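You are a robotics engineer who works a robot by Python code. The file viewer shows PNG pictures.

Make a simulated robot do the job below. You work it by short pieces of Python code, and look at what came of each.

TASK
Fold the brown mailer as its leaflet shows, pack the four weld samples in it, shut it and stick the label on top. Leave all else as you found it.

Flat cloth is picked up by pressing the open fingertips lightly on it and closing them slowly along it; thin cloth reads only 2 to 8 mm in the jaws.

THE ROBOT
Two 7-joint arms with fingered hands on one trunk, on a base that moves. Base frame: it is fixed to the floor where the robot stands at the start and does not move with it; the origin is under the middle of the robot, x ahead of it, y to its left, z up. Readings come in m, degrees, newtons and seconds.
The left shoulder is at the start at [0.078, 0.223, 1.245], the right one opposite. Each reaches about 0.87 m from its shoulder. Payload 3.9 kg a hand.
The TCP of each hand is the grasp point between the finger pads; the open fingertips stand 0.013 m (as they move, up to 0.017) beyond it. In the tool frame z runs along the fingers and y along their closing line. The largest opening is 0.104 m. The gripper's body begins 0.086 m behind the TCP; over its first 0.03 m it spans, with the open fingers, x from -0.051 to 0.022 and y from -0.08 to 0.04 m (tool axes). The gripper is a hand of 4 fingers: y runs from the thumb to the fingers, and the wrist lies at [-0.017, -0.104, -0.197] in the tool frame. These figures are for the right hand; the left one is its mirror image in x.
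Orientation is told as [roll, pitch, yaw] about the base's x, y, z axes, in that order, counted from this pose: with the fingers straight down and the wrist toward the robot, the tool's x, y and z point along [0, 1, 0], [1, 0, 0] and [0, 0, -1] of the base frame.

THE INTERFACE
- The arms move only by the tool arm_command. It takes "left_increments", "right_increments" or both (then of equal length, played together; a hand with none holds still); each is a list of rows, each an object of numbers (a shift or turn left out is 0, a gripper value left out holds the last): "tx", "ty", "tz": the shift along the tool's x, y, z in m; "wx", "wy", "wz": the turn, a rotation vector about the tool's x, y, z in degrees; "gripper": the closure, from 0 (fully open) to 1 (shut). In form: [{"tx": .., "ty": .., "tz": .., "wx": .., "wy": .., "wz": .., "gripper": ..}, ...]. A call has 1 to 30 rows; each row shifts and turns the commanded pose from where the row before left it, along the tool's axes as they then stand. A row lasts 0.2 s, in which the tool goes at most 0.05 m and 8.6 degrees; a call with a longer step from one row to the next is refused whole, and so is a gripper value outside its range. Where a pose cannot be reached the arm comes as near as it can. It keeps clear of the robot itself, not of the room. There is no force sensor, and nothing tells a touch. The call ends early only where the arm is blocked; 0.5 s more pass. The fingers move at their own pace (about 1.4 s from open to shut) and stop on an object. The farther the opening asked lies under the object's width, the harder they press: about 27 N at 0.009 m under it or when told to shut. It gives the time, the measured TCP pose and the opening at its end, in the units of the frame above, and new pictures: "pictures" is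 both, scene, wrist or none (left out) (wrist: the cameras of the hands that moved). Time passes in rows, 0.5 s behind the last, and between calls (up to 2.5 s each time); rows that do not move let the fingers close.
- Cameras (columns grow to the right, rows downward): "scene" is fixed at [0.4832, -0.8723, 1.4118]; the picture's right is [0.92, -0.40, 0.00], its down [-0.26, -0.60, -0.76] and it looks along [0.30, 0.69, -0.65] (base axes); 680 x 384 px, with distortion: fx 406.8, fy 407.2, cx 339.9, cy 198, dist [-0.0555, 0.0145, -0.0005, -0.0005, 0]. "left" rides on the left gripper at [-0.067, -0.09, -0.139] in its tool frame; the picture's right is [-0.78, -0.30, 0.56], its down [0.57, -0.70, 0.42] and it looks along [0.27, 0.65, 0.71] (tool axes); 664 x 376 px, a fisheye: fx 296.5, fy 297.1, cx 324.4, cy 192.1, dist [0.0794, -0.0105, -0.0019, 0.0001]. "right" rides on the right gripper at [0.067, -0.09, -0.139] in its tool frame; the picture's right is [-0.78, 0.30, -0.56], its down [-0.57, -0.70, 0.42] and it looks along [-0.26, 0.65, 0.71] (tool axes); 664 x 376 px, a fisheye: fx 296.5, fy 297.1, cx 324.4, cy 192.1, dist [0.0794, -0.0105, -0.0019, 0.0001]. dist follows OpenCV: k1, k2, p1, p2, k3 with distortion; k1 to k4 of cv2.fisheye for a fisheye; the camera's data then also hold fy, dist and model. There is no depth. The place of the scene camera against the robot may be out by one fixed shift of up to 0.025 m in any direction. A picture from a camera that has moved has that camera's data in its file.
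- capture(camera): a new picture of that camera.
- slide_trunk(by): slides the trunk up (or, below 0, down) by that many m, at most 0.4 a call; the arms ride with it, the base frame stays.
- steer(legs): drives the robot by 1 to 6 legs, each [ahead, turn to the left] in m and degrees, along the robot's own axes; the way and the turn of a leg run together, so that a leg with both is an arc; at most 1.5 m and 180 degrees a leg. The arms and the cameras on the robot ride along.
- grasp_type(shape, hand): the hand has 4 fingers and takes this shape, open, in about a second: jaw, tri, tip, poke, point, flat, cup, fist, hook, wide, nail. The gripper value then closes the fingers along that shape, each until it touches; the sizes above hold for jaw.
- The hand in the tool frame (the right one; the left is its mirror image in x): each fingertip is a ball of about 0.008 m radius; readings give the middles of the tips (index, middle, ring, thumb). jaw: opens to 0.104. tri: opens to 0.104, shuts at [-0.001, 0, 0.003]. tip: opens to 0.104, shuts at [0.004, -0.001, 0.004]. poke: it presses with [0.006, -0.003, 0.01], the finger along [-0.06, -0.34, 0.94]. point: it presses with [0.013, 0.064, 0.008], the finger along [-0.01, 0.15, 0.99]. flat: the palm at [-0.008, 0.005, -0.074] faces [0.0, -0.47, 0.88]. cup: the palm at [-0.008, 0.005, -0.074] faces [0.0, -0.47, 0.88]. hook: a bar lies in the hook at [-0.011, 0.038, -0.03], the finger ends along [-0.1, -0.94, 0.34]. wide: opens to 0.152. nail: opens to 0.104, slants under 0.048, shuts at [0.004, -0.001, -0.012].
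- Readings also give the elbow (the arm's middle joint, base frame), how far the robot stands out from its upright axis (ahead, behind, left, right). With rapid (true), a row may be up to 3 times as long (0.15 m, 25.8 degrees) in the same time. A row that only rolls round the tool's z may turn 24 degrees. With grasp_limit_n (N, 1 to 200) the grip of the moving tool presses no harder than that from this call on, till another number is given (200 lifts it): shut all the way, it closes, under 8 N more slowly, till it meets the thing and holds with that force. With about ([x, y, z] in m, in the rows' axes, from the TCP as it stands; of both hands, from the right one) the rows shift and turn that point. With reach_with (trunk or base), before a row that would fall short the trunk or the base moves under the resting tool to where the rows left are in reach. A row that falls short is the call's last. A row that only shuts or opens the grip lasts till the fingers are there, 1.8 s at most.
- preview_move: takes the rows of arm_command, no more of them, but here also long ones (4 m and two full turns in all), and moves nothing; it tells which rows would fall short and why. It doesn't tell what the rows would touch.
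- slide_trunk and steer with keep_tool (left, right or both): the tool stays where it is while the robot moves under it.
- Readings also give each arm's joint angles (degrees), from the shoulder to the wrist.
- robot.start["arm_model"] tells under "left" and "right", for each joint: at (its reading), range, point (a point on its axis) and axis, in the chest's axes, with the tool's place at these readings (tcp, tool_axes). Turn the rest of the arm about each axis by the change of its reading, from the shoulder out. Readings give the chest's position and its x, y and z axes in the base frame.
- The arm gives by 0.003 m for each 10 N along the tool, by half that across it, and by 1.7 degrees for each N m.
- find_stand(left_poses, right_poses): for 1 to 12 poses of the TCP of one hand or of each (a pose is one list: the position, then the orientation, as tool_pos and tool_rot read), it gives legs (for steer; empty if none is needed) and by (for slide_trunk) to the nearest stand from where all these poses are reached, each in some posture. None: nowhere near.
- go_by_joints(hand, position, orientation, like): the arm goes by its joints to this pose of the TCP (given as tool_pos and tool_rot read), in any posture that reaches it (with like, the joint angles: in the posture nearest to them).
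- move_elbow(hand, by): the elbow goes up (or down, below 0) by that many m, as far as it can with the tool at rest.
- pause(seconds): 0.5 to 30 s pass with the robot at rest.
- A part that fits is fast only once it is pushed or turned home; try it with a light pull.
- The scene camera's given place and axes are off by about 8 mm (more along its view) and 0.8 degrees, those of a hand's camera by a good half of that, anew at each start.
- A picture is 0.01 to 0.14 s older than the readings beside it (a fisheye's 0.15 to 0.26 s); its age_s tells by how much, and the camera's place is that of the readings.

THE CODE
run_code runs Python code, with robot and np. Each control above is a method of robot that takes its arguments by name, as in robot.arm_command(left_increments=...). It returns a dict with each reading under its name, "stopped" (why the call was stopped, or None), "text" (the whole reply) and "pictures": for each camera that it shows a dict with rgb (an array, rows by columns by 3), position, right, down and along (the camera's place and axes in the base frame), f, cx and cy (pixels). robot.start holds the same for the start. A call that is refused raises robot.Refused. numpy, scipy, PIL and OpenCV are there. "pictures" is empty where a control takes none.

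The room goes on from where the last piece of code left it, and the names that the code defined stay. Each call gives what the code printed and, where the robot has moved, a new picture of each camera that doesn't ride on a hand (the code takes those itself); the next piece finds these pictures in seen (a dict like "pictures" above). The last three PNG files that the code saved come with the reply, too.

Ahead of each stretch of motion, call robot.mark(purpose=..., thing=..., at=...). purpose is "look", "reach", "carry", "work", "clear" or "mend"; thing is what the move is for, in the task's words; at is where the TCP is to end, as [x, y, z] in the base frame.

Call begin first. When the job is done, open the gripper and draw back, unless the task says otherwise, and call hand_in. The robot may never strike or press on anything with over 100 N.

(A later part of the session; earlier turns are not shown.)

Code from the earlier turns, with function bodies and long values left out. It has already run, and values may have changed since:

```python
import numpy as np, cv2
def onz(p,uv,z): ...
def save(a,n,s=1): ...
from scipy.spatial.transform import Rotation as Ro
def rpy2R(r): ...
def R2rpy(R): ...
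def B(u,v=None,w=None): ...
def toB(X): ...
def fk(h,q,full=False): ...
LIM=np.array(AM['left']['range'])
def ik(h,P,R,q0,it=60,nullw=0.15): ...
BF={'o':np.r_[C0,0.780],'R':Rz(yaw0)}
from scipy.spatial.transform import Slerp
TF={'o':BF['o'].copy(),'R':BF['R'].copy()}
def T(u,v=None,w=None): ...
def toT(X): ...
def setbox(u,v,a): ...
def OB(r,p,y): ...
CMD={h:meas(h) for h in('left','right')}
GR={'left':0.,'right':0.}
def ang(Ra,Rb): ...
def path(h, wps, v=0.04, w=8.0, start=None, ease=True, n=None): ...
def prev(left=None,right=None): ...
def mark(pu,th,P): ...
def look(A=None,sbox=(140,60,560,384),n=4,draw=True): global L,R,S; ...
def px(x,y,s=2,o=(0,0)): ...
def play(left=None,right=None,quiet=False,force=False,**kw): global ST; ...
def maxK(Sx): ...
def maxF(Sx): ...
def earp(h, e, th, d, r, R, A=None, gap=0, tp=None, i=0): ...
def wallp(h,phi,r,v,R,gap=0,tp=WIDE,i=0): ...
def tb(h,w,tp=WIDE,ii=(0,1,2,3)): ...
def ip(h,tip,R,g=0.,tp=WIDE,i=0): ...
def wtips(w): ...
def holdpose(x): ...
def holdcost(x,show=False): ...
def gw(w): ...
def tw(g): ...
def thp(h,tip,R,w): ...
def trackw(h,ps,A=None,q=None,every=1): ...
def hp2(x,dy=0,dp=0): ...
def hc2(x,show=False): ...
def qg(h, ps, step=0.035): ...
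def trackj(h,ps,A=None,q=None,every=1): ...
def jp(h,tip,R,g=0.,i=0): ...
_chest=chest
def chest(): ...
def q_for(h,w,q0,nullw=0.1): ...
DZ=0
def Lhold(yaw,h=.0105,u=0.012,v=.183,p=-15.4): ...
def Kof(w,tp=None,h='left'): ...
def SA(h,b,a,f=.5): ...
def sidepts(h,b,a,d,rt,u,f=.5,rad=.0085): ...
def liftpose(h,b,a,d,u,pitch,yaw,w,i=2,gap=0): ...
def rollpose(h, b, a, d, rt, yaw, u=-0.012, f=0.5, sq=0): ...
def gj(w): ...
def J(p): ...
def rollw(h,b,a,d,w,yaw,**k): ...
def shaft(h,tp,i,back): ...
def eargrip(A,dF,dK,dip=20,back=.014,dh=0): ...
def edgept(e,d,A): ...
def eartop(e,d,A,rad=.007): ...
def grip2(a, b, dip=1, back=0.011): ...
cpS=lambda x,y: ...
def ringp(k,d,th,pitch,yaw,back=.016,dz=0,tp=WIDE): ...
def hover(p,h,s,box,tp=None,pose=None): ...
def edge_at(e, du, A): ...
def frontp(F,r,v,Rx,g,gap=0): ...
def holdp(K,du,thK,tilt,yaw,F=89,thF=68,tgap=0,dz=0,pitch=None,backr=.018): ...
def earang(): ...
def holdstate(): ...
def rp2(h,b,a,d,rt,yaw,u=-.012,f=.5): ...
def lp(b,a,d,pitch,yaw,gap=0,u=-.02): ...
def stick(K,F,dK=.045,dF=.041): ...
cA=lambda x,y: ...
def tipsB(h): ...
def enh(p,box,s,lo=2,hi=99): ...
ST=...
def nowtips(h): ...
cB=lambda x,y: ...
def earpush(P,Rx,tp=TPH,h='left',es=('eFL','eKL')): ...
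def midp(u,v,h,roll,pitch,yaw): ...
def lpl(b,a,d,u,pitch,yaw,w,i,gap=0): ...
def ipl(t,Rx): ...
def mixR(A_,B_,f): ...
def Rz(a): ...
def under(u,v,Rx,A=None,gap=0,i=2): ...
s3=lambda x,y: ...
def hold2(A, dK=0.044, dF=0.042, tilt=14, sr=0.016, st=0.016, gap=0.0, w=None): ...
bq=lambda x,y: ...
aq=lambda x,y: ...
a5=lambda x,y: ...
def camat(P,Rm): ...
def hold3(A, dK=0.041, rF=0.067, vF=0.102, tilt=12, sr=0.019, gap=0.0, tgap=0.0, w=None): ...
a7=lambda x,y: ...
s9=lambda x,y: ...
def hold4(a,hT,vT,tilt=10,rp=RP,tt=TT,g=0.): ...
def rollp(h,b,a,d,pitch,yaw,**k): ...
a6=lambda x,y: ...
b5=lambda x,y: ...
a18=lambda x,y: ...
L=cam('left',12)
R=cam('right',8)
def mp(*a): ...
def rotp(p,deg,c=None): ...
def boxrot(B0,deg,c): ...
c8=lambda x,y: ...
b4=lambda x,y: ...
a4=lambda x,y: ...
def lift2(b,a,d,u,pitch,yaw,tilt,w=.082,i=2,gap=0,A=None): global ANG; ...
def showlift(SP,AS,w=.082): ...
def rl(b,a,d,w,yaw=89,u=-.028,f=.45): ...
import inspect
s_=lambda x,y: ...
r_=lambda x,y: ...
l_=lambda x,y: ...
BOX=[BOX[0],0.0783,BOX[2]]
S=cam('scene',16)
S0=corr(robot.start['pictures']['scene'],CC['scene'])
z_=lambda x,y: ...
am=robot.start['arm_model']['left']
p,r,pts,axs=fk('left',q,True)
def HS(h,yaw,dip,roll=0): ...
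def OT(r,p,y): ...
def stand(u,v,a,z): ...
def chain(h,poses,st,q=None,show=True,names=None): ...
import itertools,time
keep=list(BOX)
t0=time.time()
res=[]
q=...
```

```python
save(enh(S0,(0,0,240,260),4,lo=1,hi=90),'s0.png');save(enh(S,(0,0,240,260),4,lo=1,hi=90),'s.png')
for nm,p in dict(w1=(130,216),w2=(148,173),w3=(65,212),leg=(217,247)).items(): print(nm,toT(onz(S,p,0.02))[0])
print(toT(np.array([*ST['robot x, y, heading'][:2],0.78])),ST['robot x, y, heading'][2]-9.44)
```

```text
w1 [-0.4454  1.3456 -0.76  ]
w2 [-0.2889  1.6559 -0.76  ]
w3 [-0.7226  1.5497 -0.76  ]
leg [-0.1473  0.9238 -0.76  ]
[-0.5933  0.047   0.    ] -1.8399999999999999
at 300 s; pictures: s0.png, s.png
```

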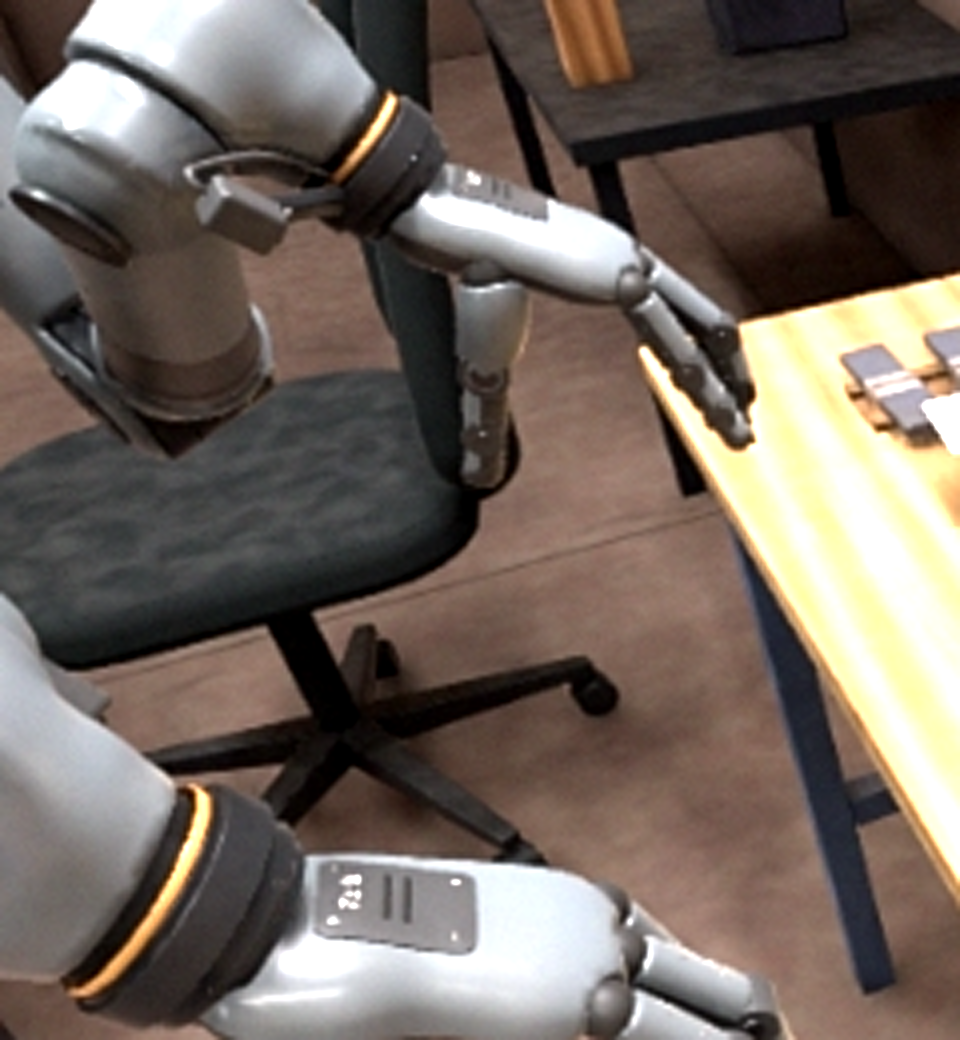

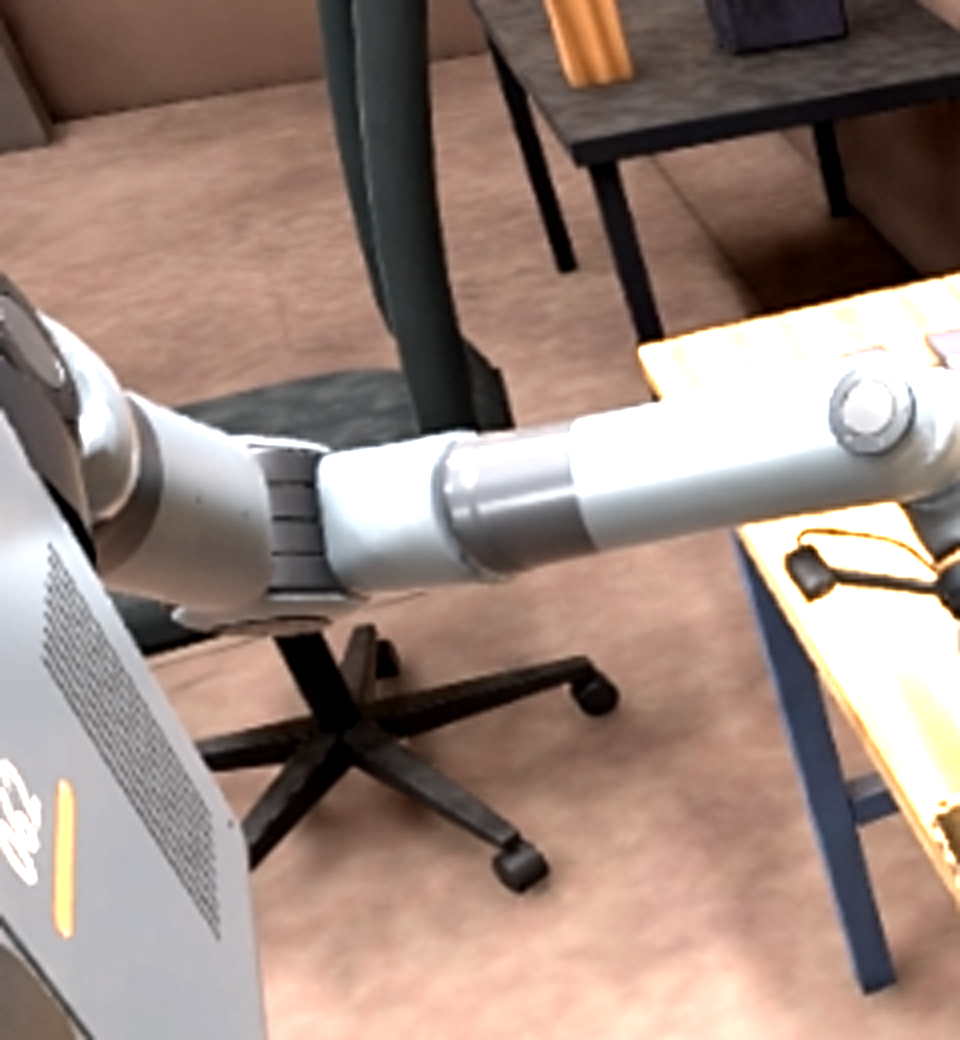

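```python
def robrel(x,y,h):
    rx,ry,a=ST['robot x, y, heading'];p=Rz(a)@[x,y,0];return np.array([rx+p[0],ry+p[1],.78+h])
def ORob(r,p,y): return Rz(ST['robot x, y, heading'][2])@rpy2R([r,p,y])
Pr,Rr=CMD['right'];br=toB(Pr);print(br,R2rpy(BF['R'].T@Rr))
gR=GR['right']
wr=[(B(br[0],-.110,.03),Rr,gj(.056),.02),(B(br[0],-.112,.12),Rr,gj(.056),.035),(robrel(.42,-.17,.16),ORob(10,-5,75),None,.045),(robrel(.37,-.27,.19),ORob(25,-8,45),None,.045)]
pr=qg('right',path('right',wr,v=.04,w=7))
print(len(pr));trackj('right',pr,every=2)
prev(right=pr)
```

```text
[ 0.0006 -0.1082  0.007 ] [ -0.      -2.5    100.8337]
13
0 [[-0.015, -0.078, 0.013], [0.026, -0.07, 0.017], [0.007, -0.142, 0.012]] [ 27.  46. -39. 115.  81. -72. -45.] e0.000 m28 floor:3(#7) eKR:7(#40) SR:0(#40) spR:0(#40) IR:4(#11) table:4(#46)
2 [[-0.016, -0.077, 0.074], [0.026, -0.069, 0.078], [0.007, -0.147, 0.073]] [ 32.  51. -37. 120.  87. -73. -39.] e0.000 m23 
4 [[-0.015, -0.086, 0.129], [0.027, -0.081, 0.132], [0.003, -0.156, 0.127]] [ 36.  56. -33. 124.  94. -74. -32.] e0.000 m20 
6 [[-0.027, -0.155, 0.154], [0.015, -0.16, 0.152], [-0.025, -0.228, 0.148]] [ 22.  71. -18. 130. 105. -70. -27.] e0.000 m14 
8 [[-0.038, -0.211, 0.172], [0.002, -0.224, 0.166], [-0.052, -0.283, 0.164]] [  2.  79.   3. 132. 115. -67. -25.] e0.000 m12 
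10 [[-0.048, -0.258, 0.188], [-0.012, -0.278, 0.177], [-0.077, -0.324, 0.176]] [-17.  74.  24. 133. 117. -70. -19.] e0.000 m11 
12 [[-0.057, -0.288, 0.195], [-0.025, -0.313, 0.181], [-0.096, -0.348, 0.183]] [-25.  65.  33. 134. 116. -74. -13.] e0.000 m9 
13 rows: every row is in reach
right fingertips at the last pose, as now bent (base frame): [[0.586, -0.654, 0.977], [0.601, -0.664, 0.969], [0.618, -0.675, 0.964], [0.556, -0.707, 0.967]]
at 300 s; pictures: scene
```

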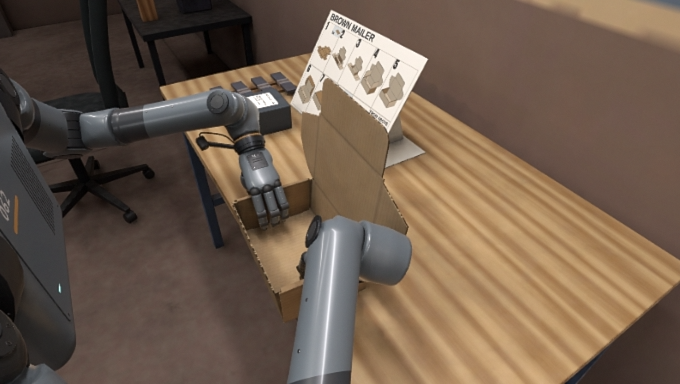

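```python
wr[0]=(B(br[0],-.113,.03),Rr,gj(.056),.02);wr[1]=(B(br[0],-.114,.12),Rr,gj(.056),.035)
pr=qg('right',path('right',wr,v=.04,w=7))
Pl,Rl=CMD['left'];bl=toB(Pl);Pl2=B(bl[0],.1175,.023)
pl=[(Pl+(Pl2-Pl)*min(1,(i+1)/3),Rl,GR['left'] if i<5 else max(GR['left'],min(1,GR['left']+.06*(i-4)))) for i in range(len(pr))]
print([round(p[2],2) for p in pl])
mark('clear','right side wall of the mailer',wr[-1][0])
play(left=pl,right=pr,grasp_limit_n=10)
print(tipsB('left'))
look()
```

```text
[0.7, 0.7, 0.7, 0.7, 0.7, 0.76, 0.82, 0.88, 0.94, 1.0, 1, 1, 1]
left B [-0.0306  0.1166  0.0255] err mm [ 1.3 -0.9  2.5] deg 0.2 w 0.0059 q [7.9, 49.4, -15.3, 117.1, 93.1, -77.3, -59.4]
right B [-0.0724 -0.3186  0.1947] err mm [-0.3  3.2  4.7] deg 0.8 w 0.0589 q [-18.8, 57.1, 32.5, 136.1, 110.2, -82.1, -8.2]
[[-0.0377  0.1086  0.0236]
 [-0.019   0.1079  0.0241]
 [-0.0009  0.109   0.026 ]
 [-0.0311  0.1294  0.0193]]
at 303 s; pictures: scene, l.png, r.png, s.png
```

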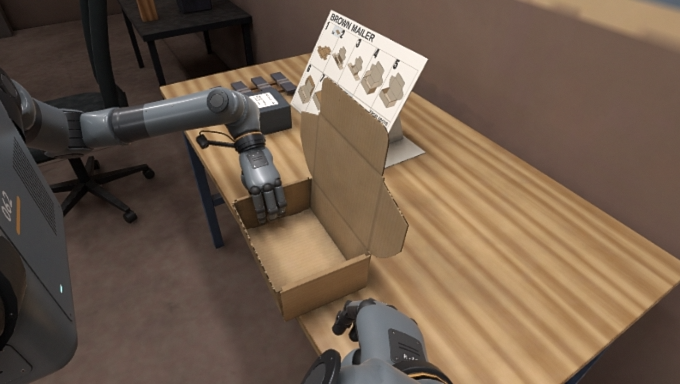

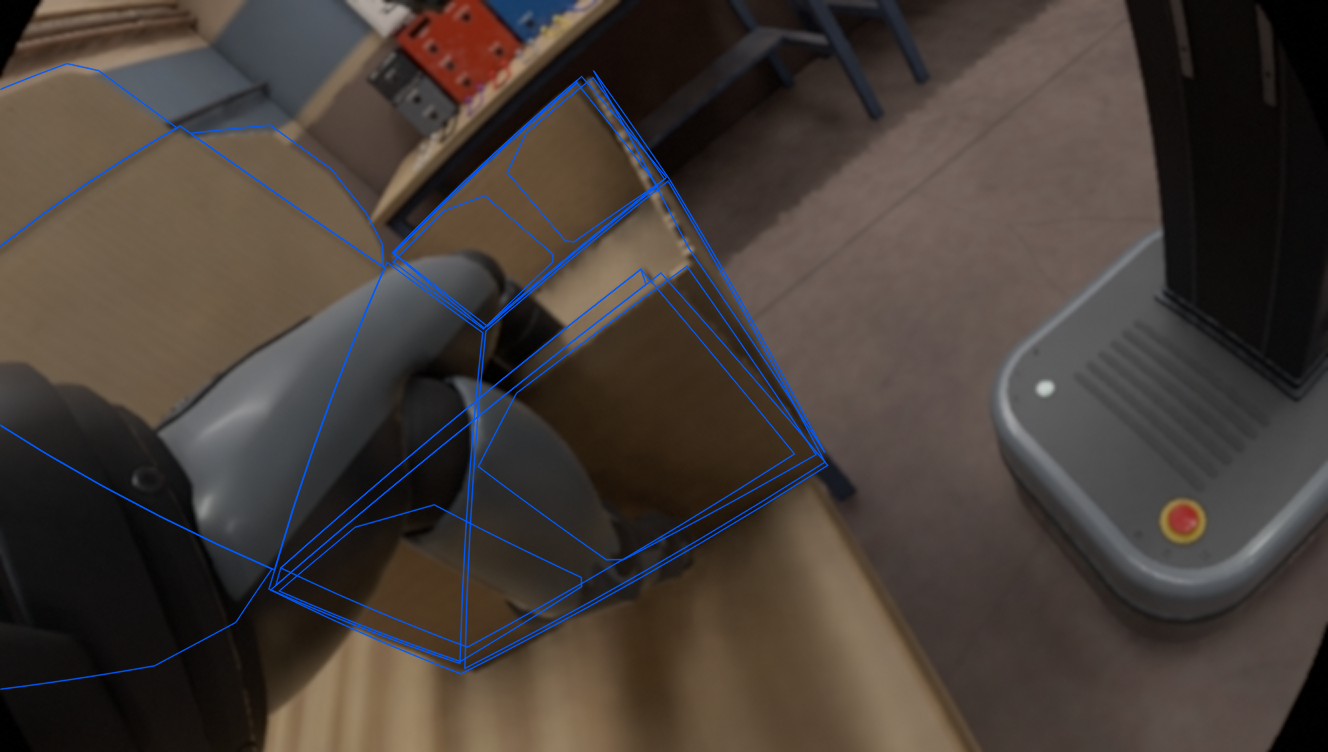

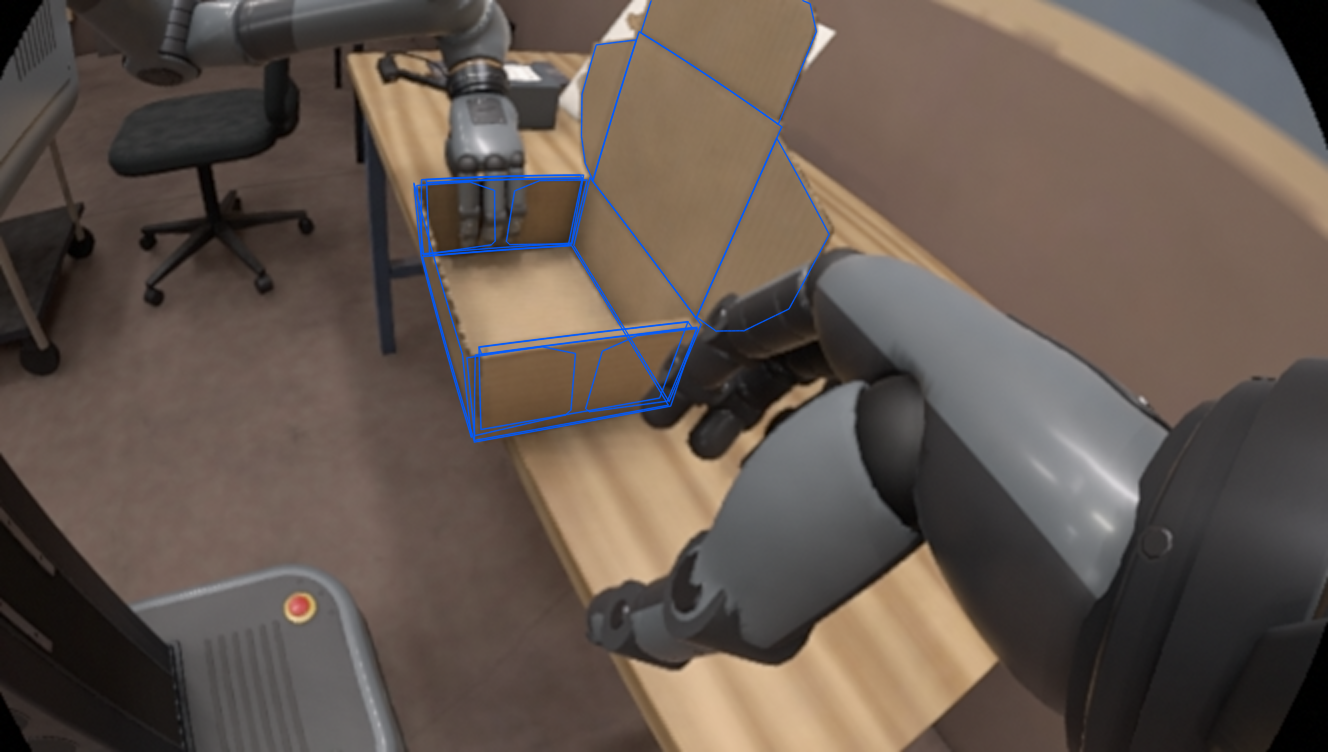

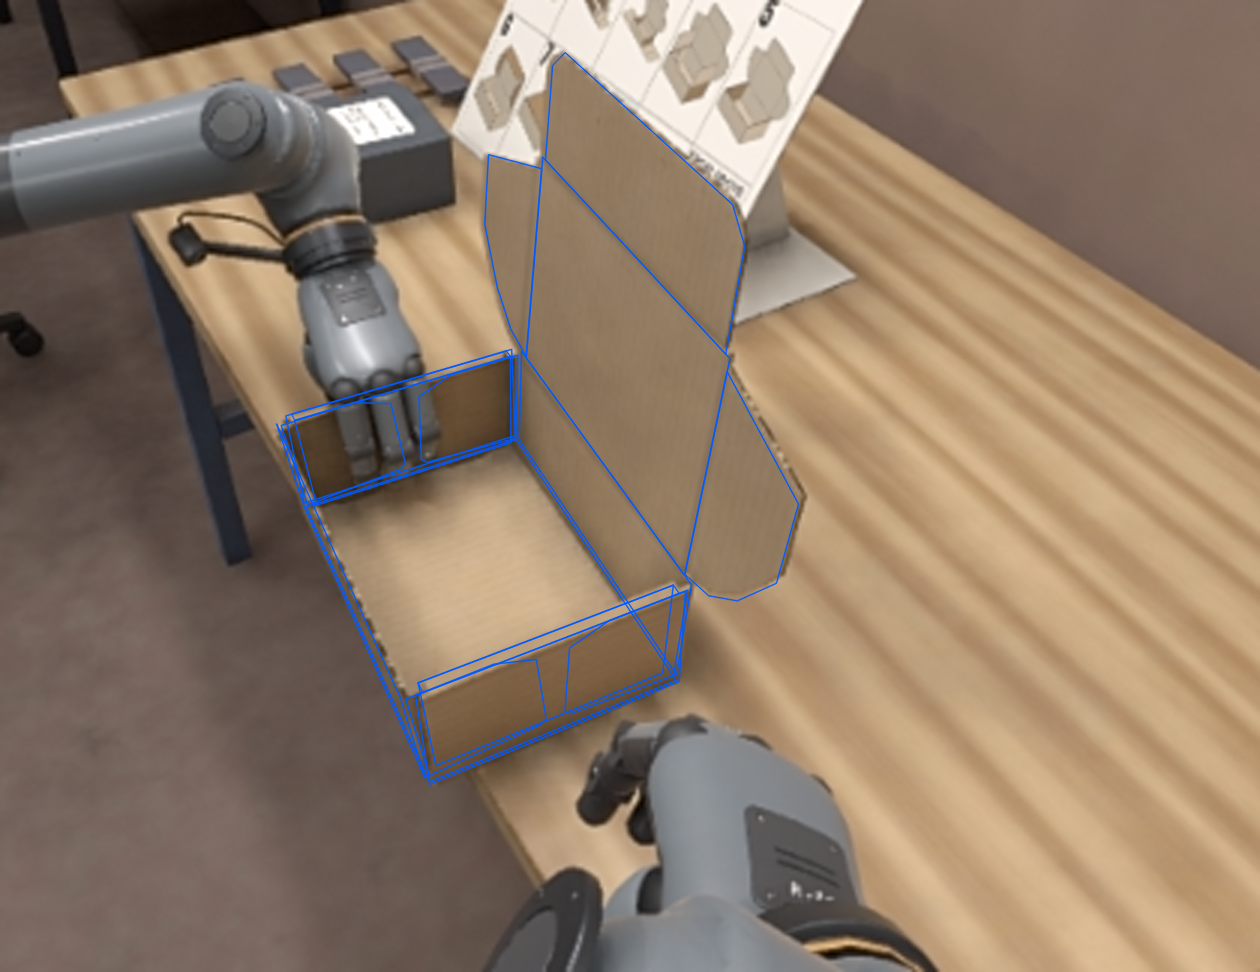

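```python
for nm,p,z in (('cart w1',(40,358),.04),('cart w2',(80,242),.04),('chair w',(263,285),.025),('chair w',(153,296),.025),('leg',(388,352),0),('base corner',(335,580),.2),('base front',(405,750),.2),('base side',(135,605),.2)):
    print(nm,np.round(toT(onz(R,px(*p),z))[0],3))
save(enh(R,(0,0,240,376),3,lo=1,hi=95),'r.png');save(enh(L,(400,0,664,376),3,lo=1,hi=95),'l.png')
print(ST['stands out'])
```

```text
cart w1 [-1.121  1.203 -0.74 ]
cart w2 [-1.107  1.819 -0.74 ]
chair w [-0.441  1.34  -0.755]
chair w [-0.79   1.4   -0.755]
leg [-0.128  0.953 -0.78 ]
base corner [-0.379  0.216 -0.58 ]
base front [-0.357 -0.083 -0.58 ]
base side [-0.724  0.271 -0.58 ]
[0.51, 0.24, 0.516, 0.548]
at 303 s; pictures: r.png, l.png
```

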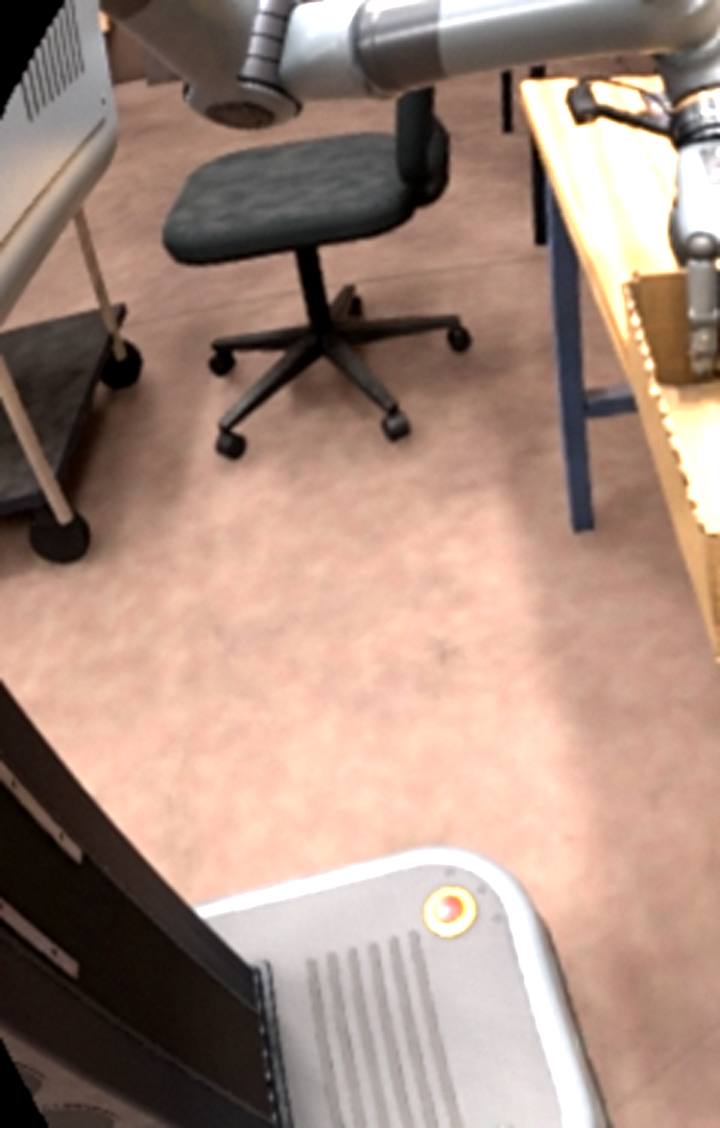

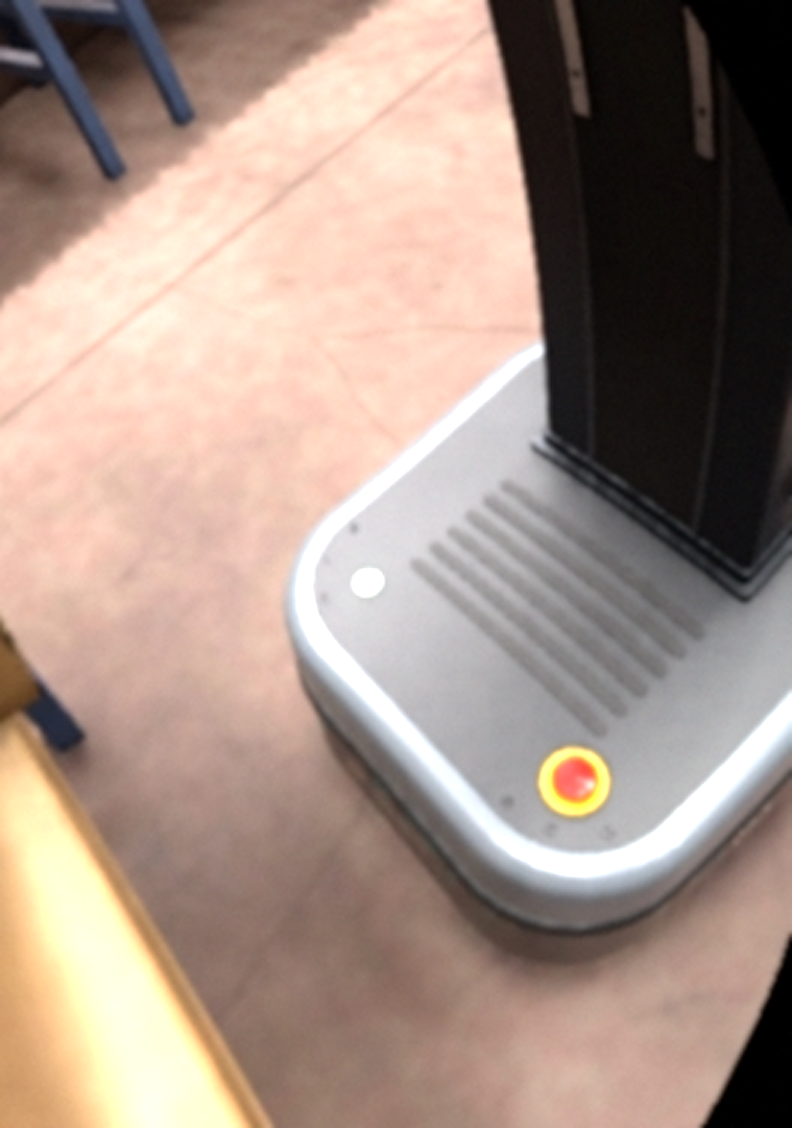

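```python
keep=list(BOX)
for su,sv,sa,sz in [(-.585,.32,-4,1.145),(-.585,.32,-4,1.2),(-.6,.33,-6,1.145),(-.6,.36,-6,1.145),(-.6,.36,-6,1.19)]:
    setbox(-.08,.185,-7);st=stand(su,sv,sa,sz)
    Lp=[(T(-.032,.765,.018),OT(0,0,0)),(T(.18,.765,.018),OT(0,-6,0)),(T(0,.75,.13),OT(0,-8,0)),(B(.0,0,.13),OB(0,-10,0)),(B(.03,0,.012),OB(0,-10,0)),(B(-.03,0,.012),OB(0,0,0)),(B(-.03,0,.12),OB(0,-3,0))]
    print(su,sv,sa,sz);chain('left',Lp,st)
setbox(*keep)
```

```text
-0.585 0.32 -4 1.145
  0 [-8, 57, 2, 106, 47, -56, 17] e0.000 m25 elbow T [-0.49  0.78  0.21]
  1 [41, 45, -20, 50, 51, -45, -1] e0.000 m42 elbow T [-0.28  0.69  0.23]
  2 [-6, 64, 7, 113, 50, -58, 23] e0.000 m31 elbow T [-0.47  0.8   0.24]
  3 [47, 16, -64, 110, 4, -98, 75] e0.000 m10 elbow T [-0.26  0.54  0.18]
  4 [43, 16, -71, 94, -1, -81, 81] e0.000 m20 elbow T [-0.28  0.55  0.16]
  5 [40, 16, -70, 103, 6, -90, 79] e0.000 m24 elbow T [-0.29  0.55  0.15]
  6 [48, 16, -64, 113, 12, -102, 78] e0.000 m12 elbow T [-0.26  0.54  0.19]
-0.585 0.32 -4 1.2
  0 [-7, 51, -2, 100, 42, -52, 13] e0.000 m26 elbow T [-0.49  0.76  0.23]
  1 [44, 39, -19, 35, 53, -38, -10] e0.000 m33 elbow T [-0.26  0.66  0.29]
  2 [-6, 57, 4, 110, 44, -55, 20] e0.000 m34 elbow T [-0.48  0.78  0.26]
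  3 [31, 7, -59, 103, -13, -90, 64] e0.000 m16 elbow T [-0.33  0.52  0.18]
  4 [30, 8, -64, 84, -15, -72, 74] e0.000 m28 elbow T [-0.34  0.52  0.17]
  5 [26, 8, -64, 94, -8, -82, 69] e0.000 m30 elbow T [-0.36  0.53  0.16]
  6 [31, 7, -60, 106, -6, -96, 65] e0.000 m18 elbow T [-0.33  0.52  0.18]
-0.6 0.33 -6 1.145
  0 [-8, 57, 2, 105, 46, -57, 18] e0.000 m25 elbow T [-0.49  0.79  0.21]
  1 [42, 45, -20, 47, 51, -44, -1] e0.000 m43 elbow T [-0.28  0.69  0.24]
  2 [-6, 64, 8, 112, 49, -59, 24] e0.000 m31 elbow T [-0.47  0.81  0.24]
  3 [49, 17, -63, 108, 6, -97, 76] e0.000 m12 elbow T [-0.26  0.54  0.19]
  4 [44, 16, -70, 92, 0, -80, 82] e0.000 m21 elbow T [-0.28  0.55  0.17]
  5 [41, 16, -69, 101, 7, -89, 79] e0.000 m25 elbow T [-0.29  0.55  0.16]
  6 [50, 18, -63, 111, 14, -101, 79] e0.000 m13 elbow T [-0.26  0.55  0.2 ]
-0.6 0.36 -6 1.145
  0 [-8, 55, 0, 108, 42, -59, 22] e0.000 m24 elbow T [-0.49  0.81  0.2 ]
  1 [39, 44, -20, 53, 46, -45, 6] e0.000 m40 elbow T [-0.29  0.72  0.23]
  2 [-4, 63, 5, 115, 45, -61, 28] e0.000 m28 elbow T [-0.47  0.83  0.23]
  3 [52, 12, -64, 102, 7, -97, 78] e0.000 m13 elbow T [-0.26  0.55  0.2 ]
  4 [48, 12, -73, 87, 2, -80, 84] e0.000 m21 elbow T [-0.27  0.55  0.18]
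  5 [45, 12, -71, 95, 9, -89, 82] e0.000 m26 elbow T [-0.28  0.56  0.17]
  6 [54, 14, -65, 106, 16, -100, 81] e0.000 m14 elbow T [-0.25  0.55  0.21]
-0.6 0.36 -6 1.19
  0 [-7, 50, -2, 103, 37, -55, 19] e0.000 m26 elbow T [-0.49  0.79  0.22]
  1 [41, 39, -19, 44, 46, -40, 0] e0.000 m41 elbow T [-0.28  0.7   0.26]
  2 [-5, 56, 3, 112, 39, -58, 25] e0.000 m31 elbow T [-0.47  0.81  0.25]
  3 [39, 5, -59, 96, -8, -91, 69] e0.000 m17 elbow T [-0.31  0.53  0.19]
  4 [38, 5, -66, 78, -10, -73, 78] e0.000 m27 elbow T [-0.32  0.53  0.19]
  5 [34, 6, -65, 88, -3, -83, 74] e0.000 m28 elbow T [-0.33  0.54  0.17]
  6 [40, 7, -61, 100, 1, -97, 72] e0.000 m18 elbow T [-0.31  0.54  0.2 ]
at 303 s; pictures: none, as the robot has not moved
```

```python
Pl,Rl=CMD['left'];bl=toB(Pl);RlB=BF['R'].T@Rl;bl[2]=.025
keep=list(BOX);NEW=[-.08,.185,-7.]
wl=[]
for k in(.5,1):
    setbox(*(np.array(keep)*(1-k)+np.array(NEW)*k));wl.append((B(bl),BF['R']@RlB,1.0))
setbox(*keep)
ps=path('left',wl,v=.018,w=3);print(len(ps))
mark('carry','the mailer, fully onto the table',wl[-1][0])
play(left=ps)
BOX=list(NEW);setbox(*BOX)
look()
```

```text
8
left B [0.0069 0.2305 0.0255] err mm [-1.3  1.3  0.5] deg 0.3 w 0.0059 q [13.7, 52.4, -9.0, 97.7, 102.1, -87.9, -74.2]
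right B [-0.0723 -0.3184  0.1947] err mm [-0.1  3.4  4.7] deg 0.8 w 0.0589 q [-18.8, 57.1, 32.5, 136.1, 110.2, -82.1, -8.2]
at 305 s; pictures: scene, l.png, r.png, s.png
```

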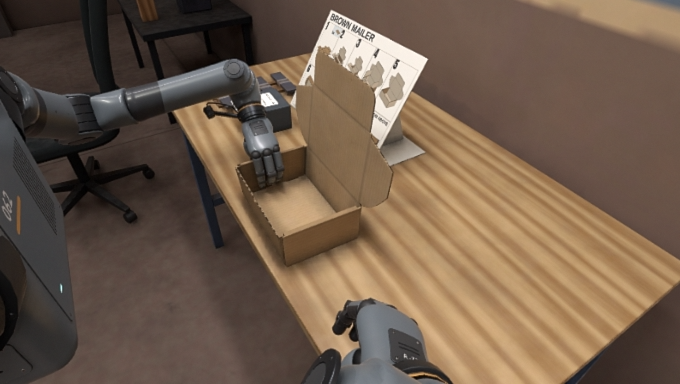

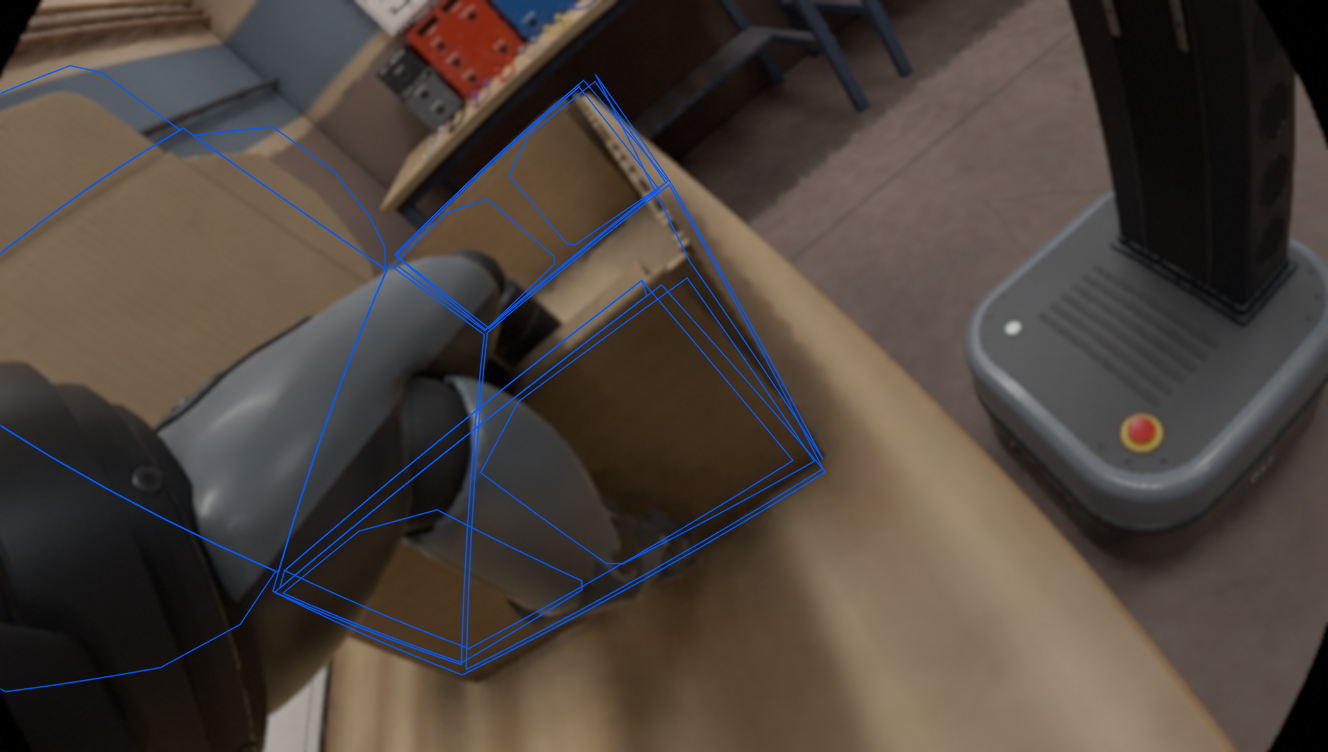

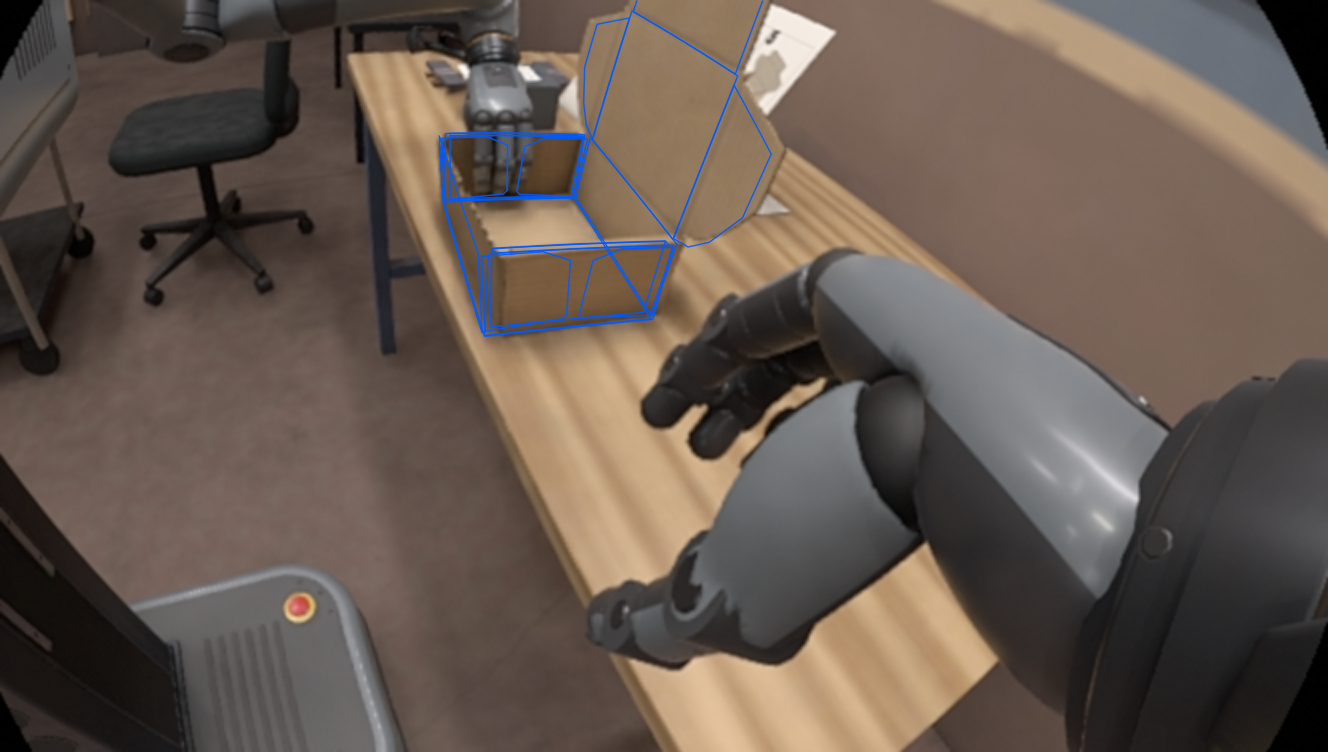

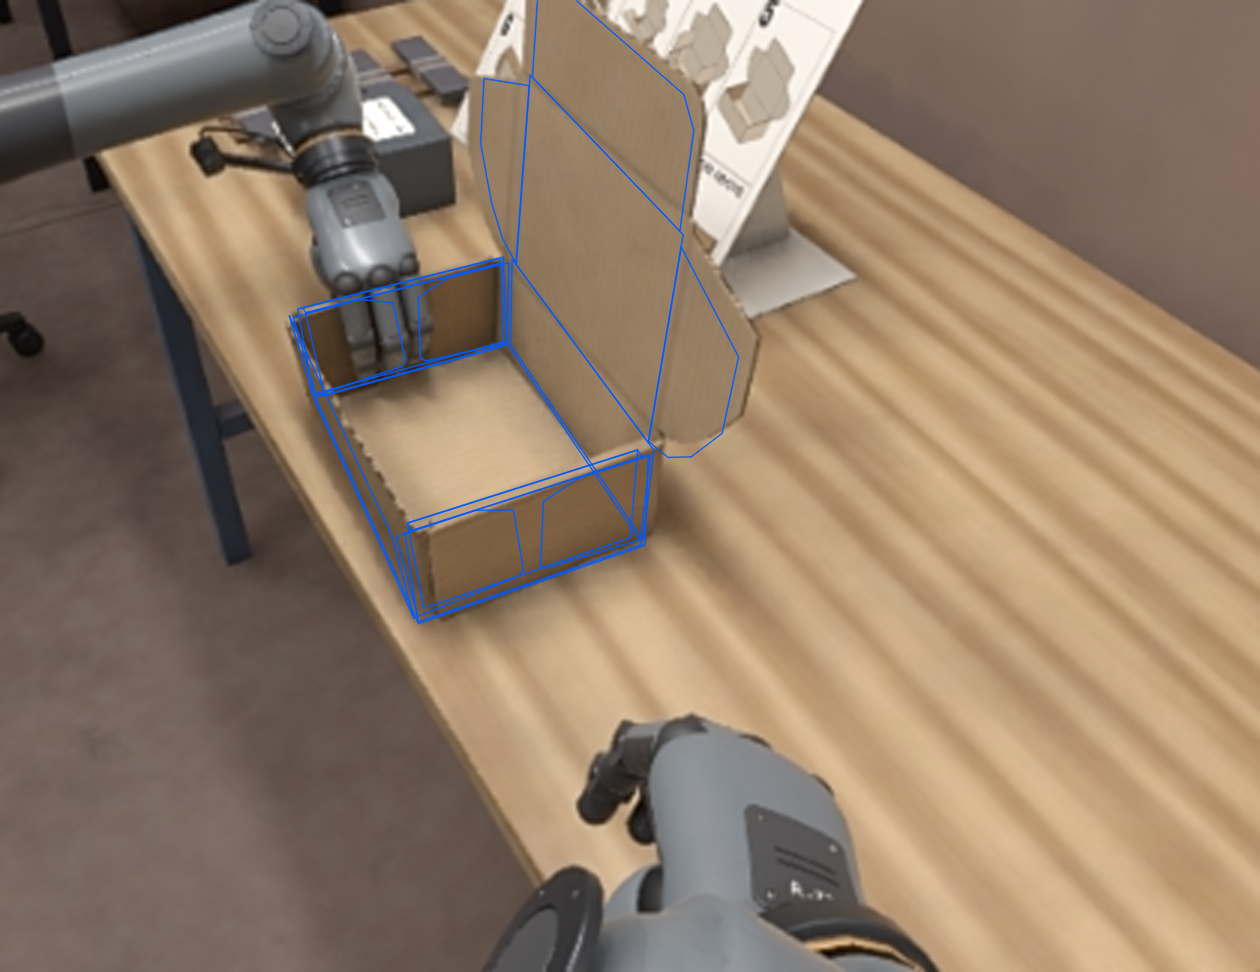

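```python
Pl,Rl=CMD['left'];bl=toB(Pl)
p0=[(Pl,Rl,gw(.052))]
wl=[(B(bl[0],bl[1]+.002,.06),Rl,None,.03),(B(bl[0],bl[1]+.004,.125),Rl,None,.04),(robrel(.47,.36,.165),ORob(0,-9,-55),None,.045),(robrel(.46,.45,.17),ORob(0,-4,4),gw(.062),.045)]
ps=p0+qg('left',path('left',wl,v=.04,w=8,start=p0[0]))
trackw('left',ps,every=2);prev(left=ps)
```

```text
0 [[-0.04, 0.083, 0.028], [0.001, 0.085, 0.032], [-0.033, 0.151, 0.016]] [ 14.  55. -11.  97. 104. -86. -75.] e0.000 m29 eFL:11(#11) SL:8(#11) spL:8(#11) IL:8(#12) table:8(#46)
2 [[-0.04, 0.085, 0.073], [0.001, 0.087, 0.076], [-0.033, 0.153, 0.06]] [ 16.  61. -11. 101. 110. -85. -72.] e0.000 m29 
4 [[-0.039, 0.089, 0.135], [0.003, 0.094, 0.139], [-0.036, 0.157, 0.123]] [ 16.  67.  -6. 106. 116. -84. -64.] e0.000 m30 
6 [[-0.039, 0.118, 0.155], [-0.0, 0.133, 0.159], [-0.054, 0.185, 0.145]] [  4.  72.   5. 112. 115. -76. -53.] e0.000 m31 
8 [[-0.043, 0.159, 0.165], [-0.009, 0.184, 0.169], [-0.075, 0.22, 0.156]] [ -9.  73.  19. 117. 109. -70. -43.] e0.000 m27 
10 [[-0.041, 0.191, 0.168], [-0.015, 0.223, 0.171], [-0.088, 0.241, 0.16]] [-18.  70.  26. 122. 100. -66. -29.] e0.000 m22 
12 [[-0.04, 0.222, 0.169], [-0.023, 0.26, 0.172], [-0.098, 0.258, 0.162]] [-23.  67.  30. 126.  88. -64. -13.] e0.000 m18 
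14 [[-0.04, 0.252, 0.169], [-0.033, 0.293, 0.172], [-0.106, 0.272, 0.164]] [-25.  65.  31. 129.  74. -64.   3.] e0.000 m14 
16 [[-0.04, 0.28, 0.169], [-0.045, 0.322, 0.172], [-0.109, 0.283, 0.165]] [-25.  63.  29. 131.  60. -68.  20.] e0.000 m12 
17 [[-0.036, 0.287, 0.169], [-0.043, 0.33, 0.173], [-0.115, 0.284, 0.165]] [-25.  63.  28. 131.  57. -69.  24.] e0.000 m12 
18 rows: every row is in reach
left fingertips at the last pose, as now bent (base frame): [[0.579, 0.033, 0.949], [0.575, 0.051, 0.95], [0.571, 0.07, 0.953], [0.556, 0.036, 0.949]]
at 305 s; pictures: scene
```

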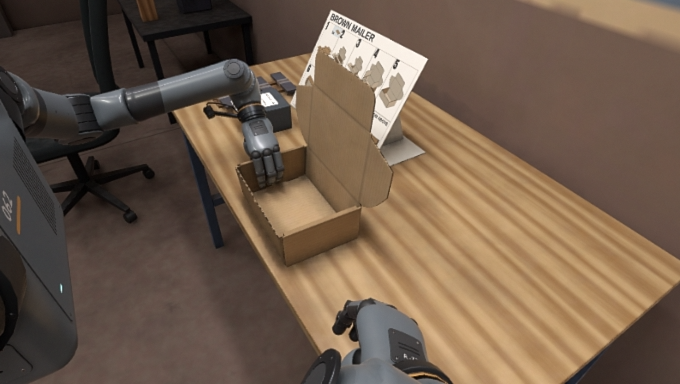

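```python
mark('clear','left side wall of the mailer',ps[-1][0])
play(left=ps)
look()
L1,R1,S1=L,R,S
```

```text
left B [-0.0762  0.2905  0.1731] err mm [-0.4 -0.3  3.1] deg 0.4 w 0.0605 q [-25.9, 64.6, 28.6, 131.3, 57.8, -67.8, 25.2]
right B [-0.1002 -0.4319  0.1947] err mm [-0.3  3.3  4.7] deg 0.8 w 0.0589 q [-18.8, 57.1, 32.5, 136.1, 110.2, -82.1, -8.3]
at 311 s; pictures: scene, l.png, r.png, s.png
```

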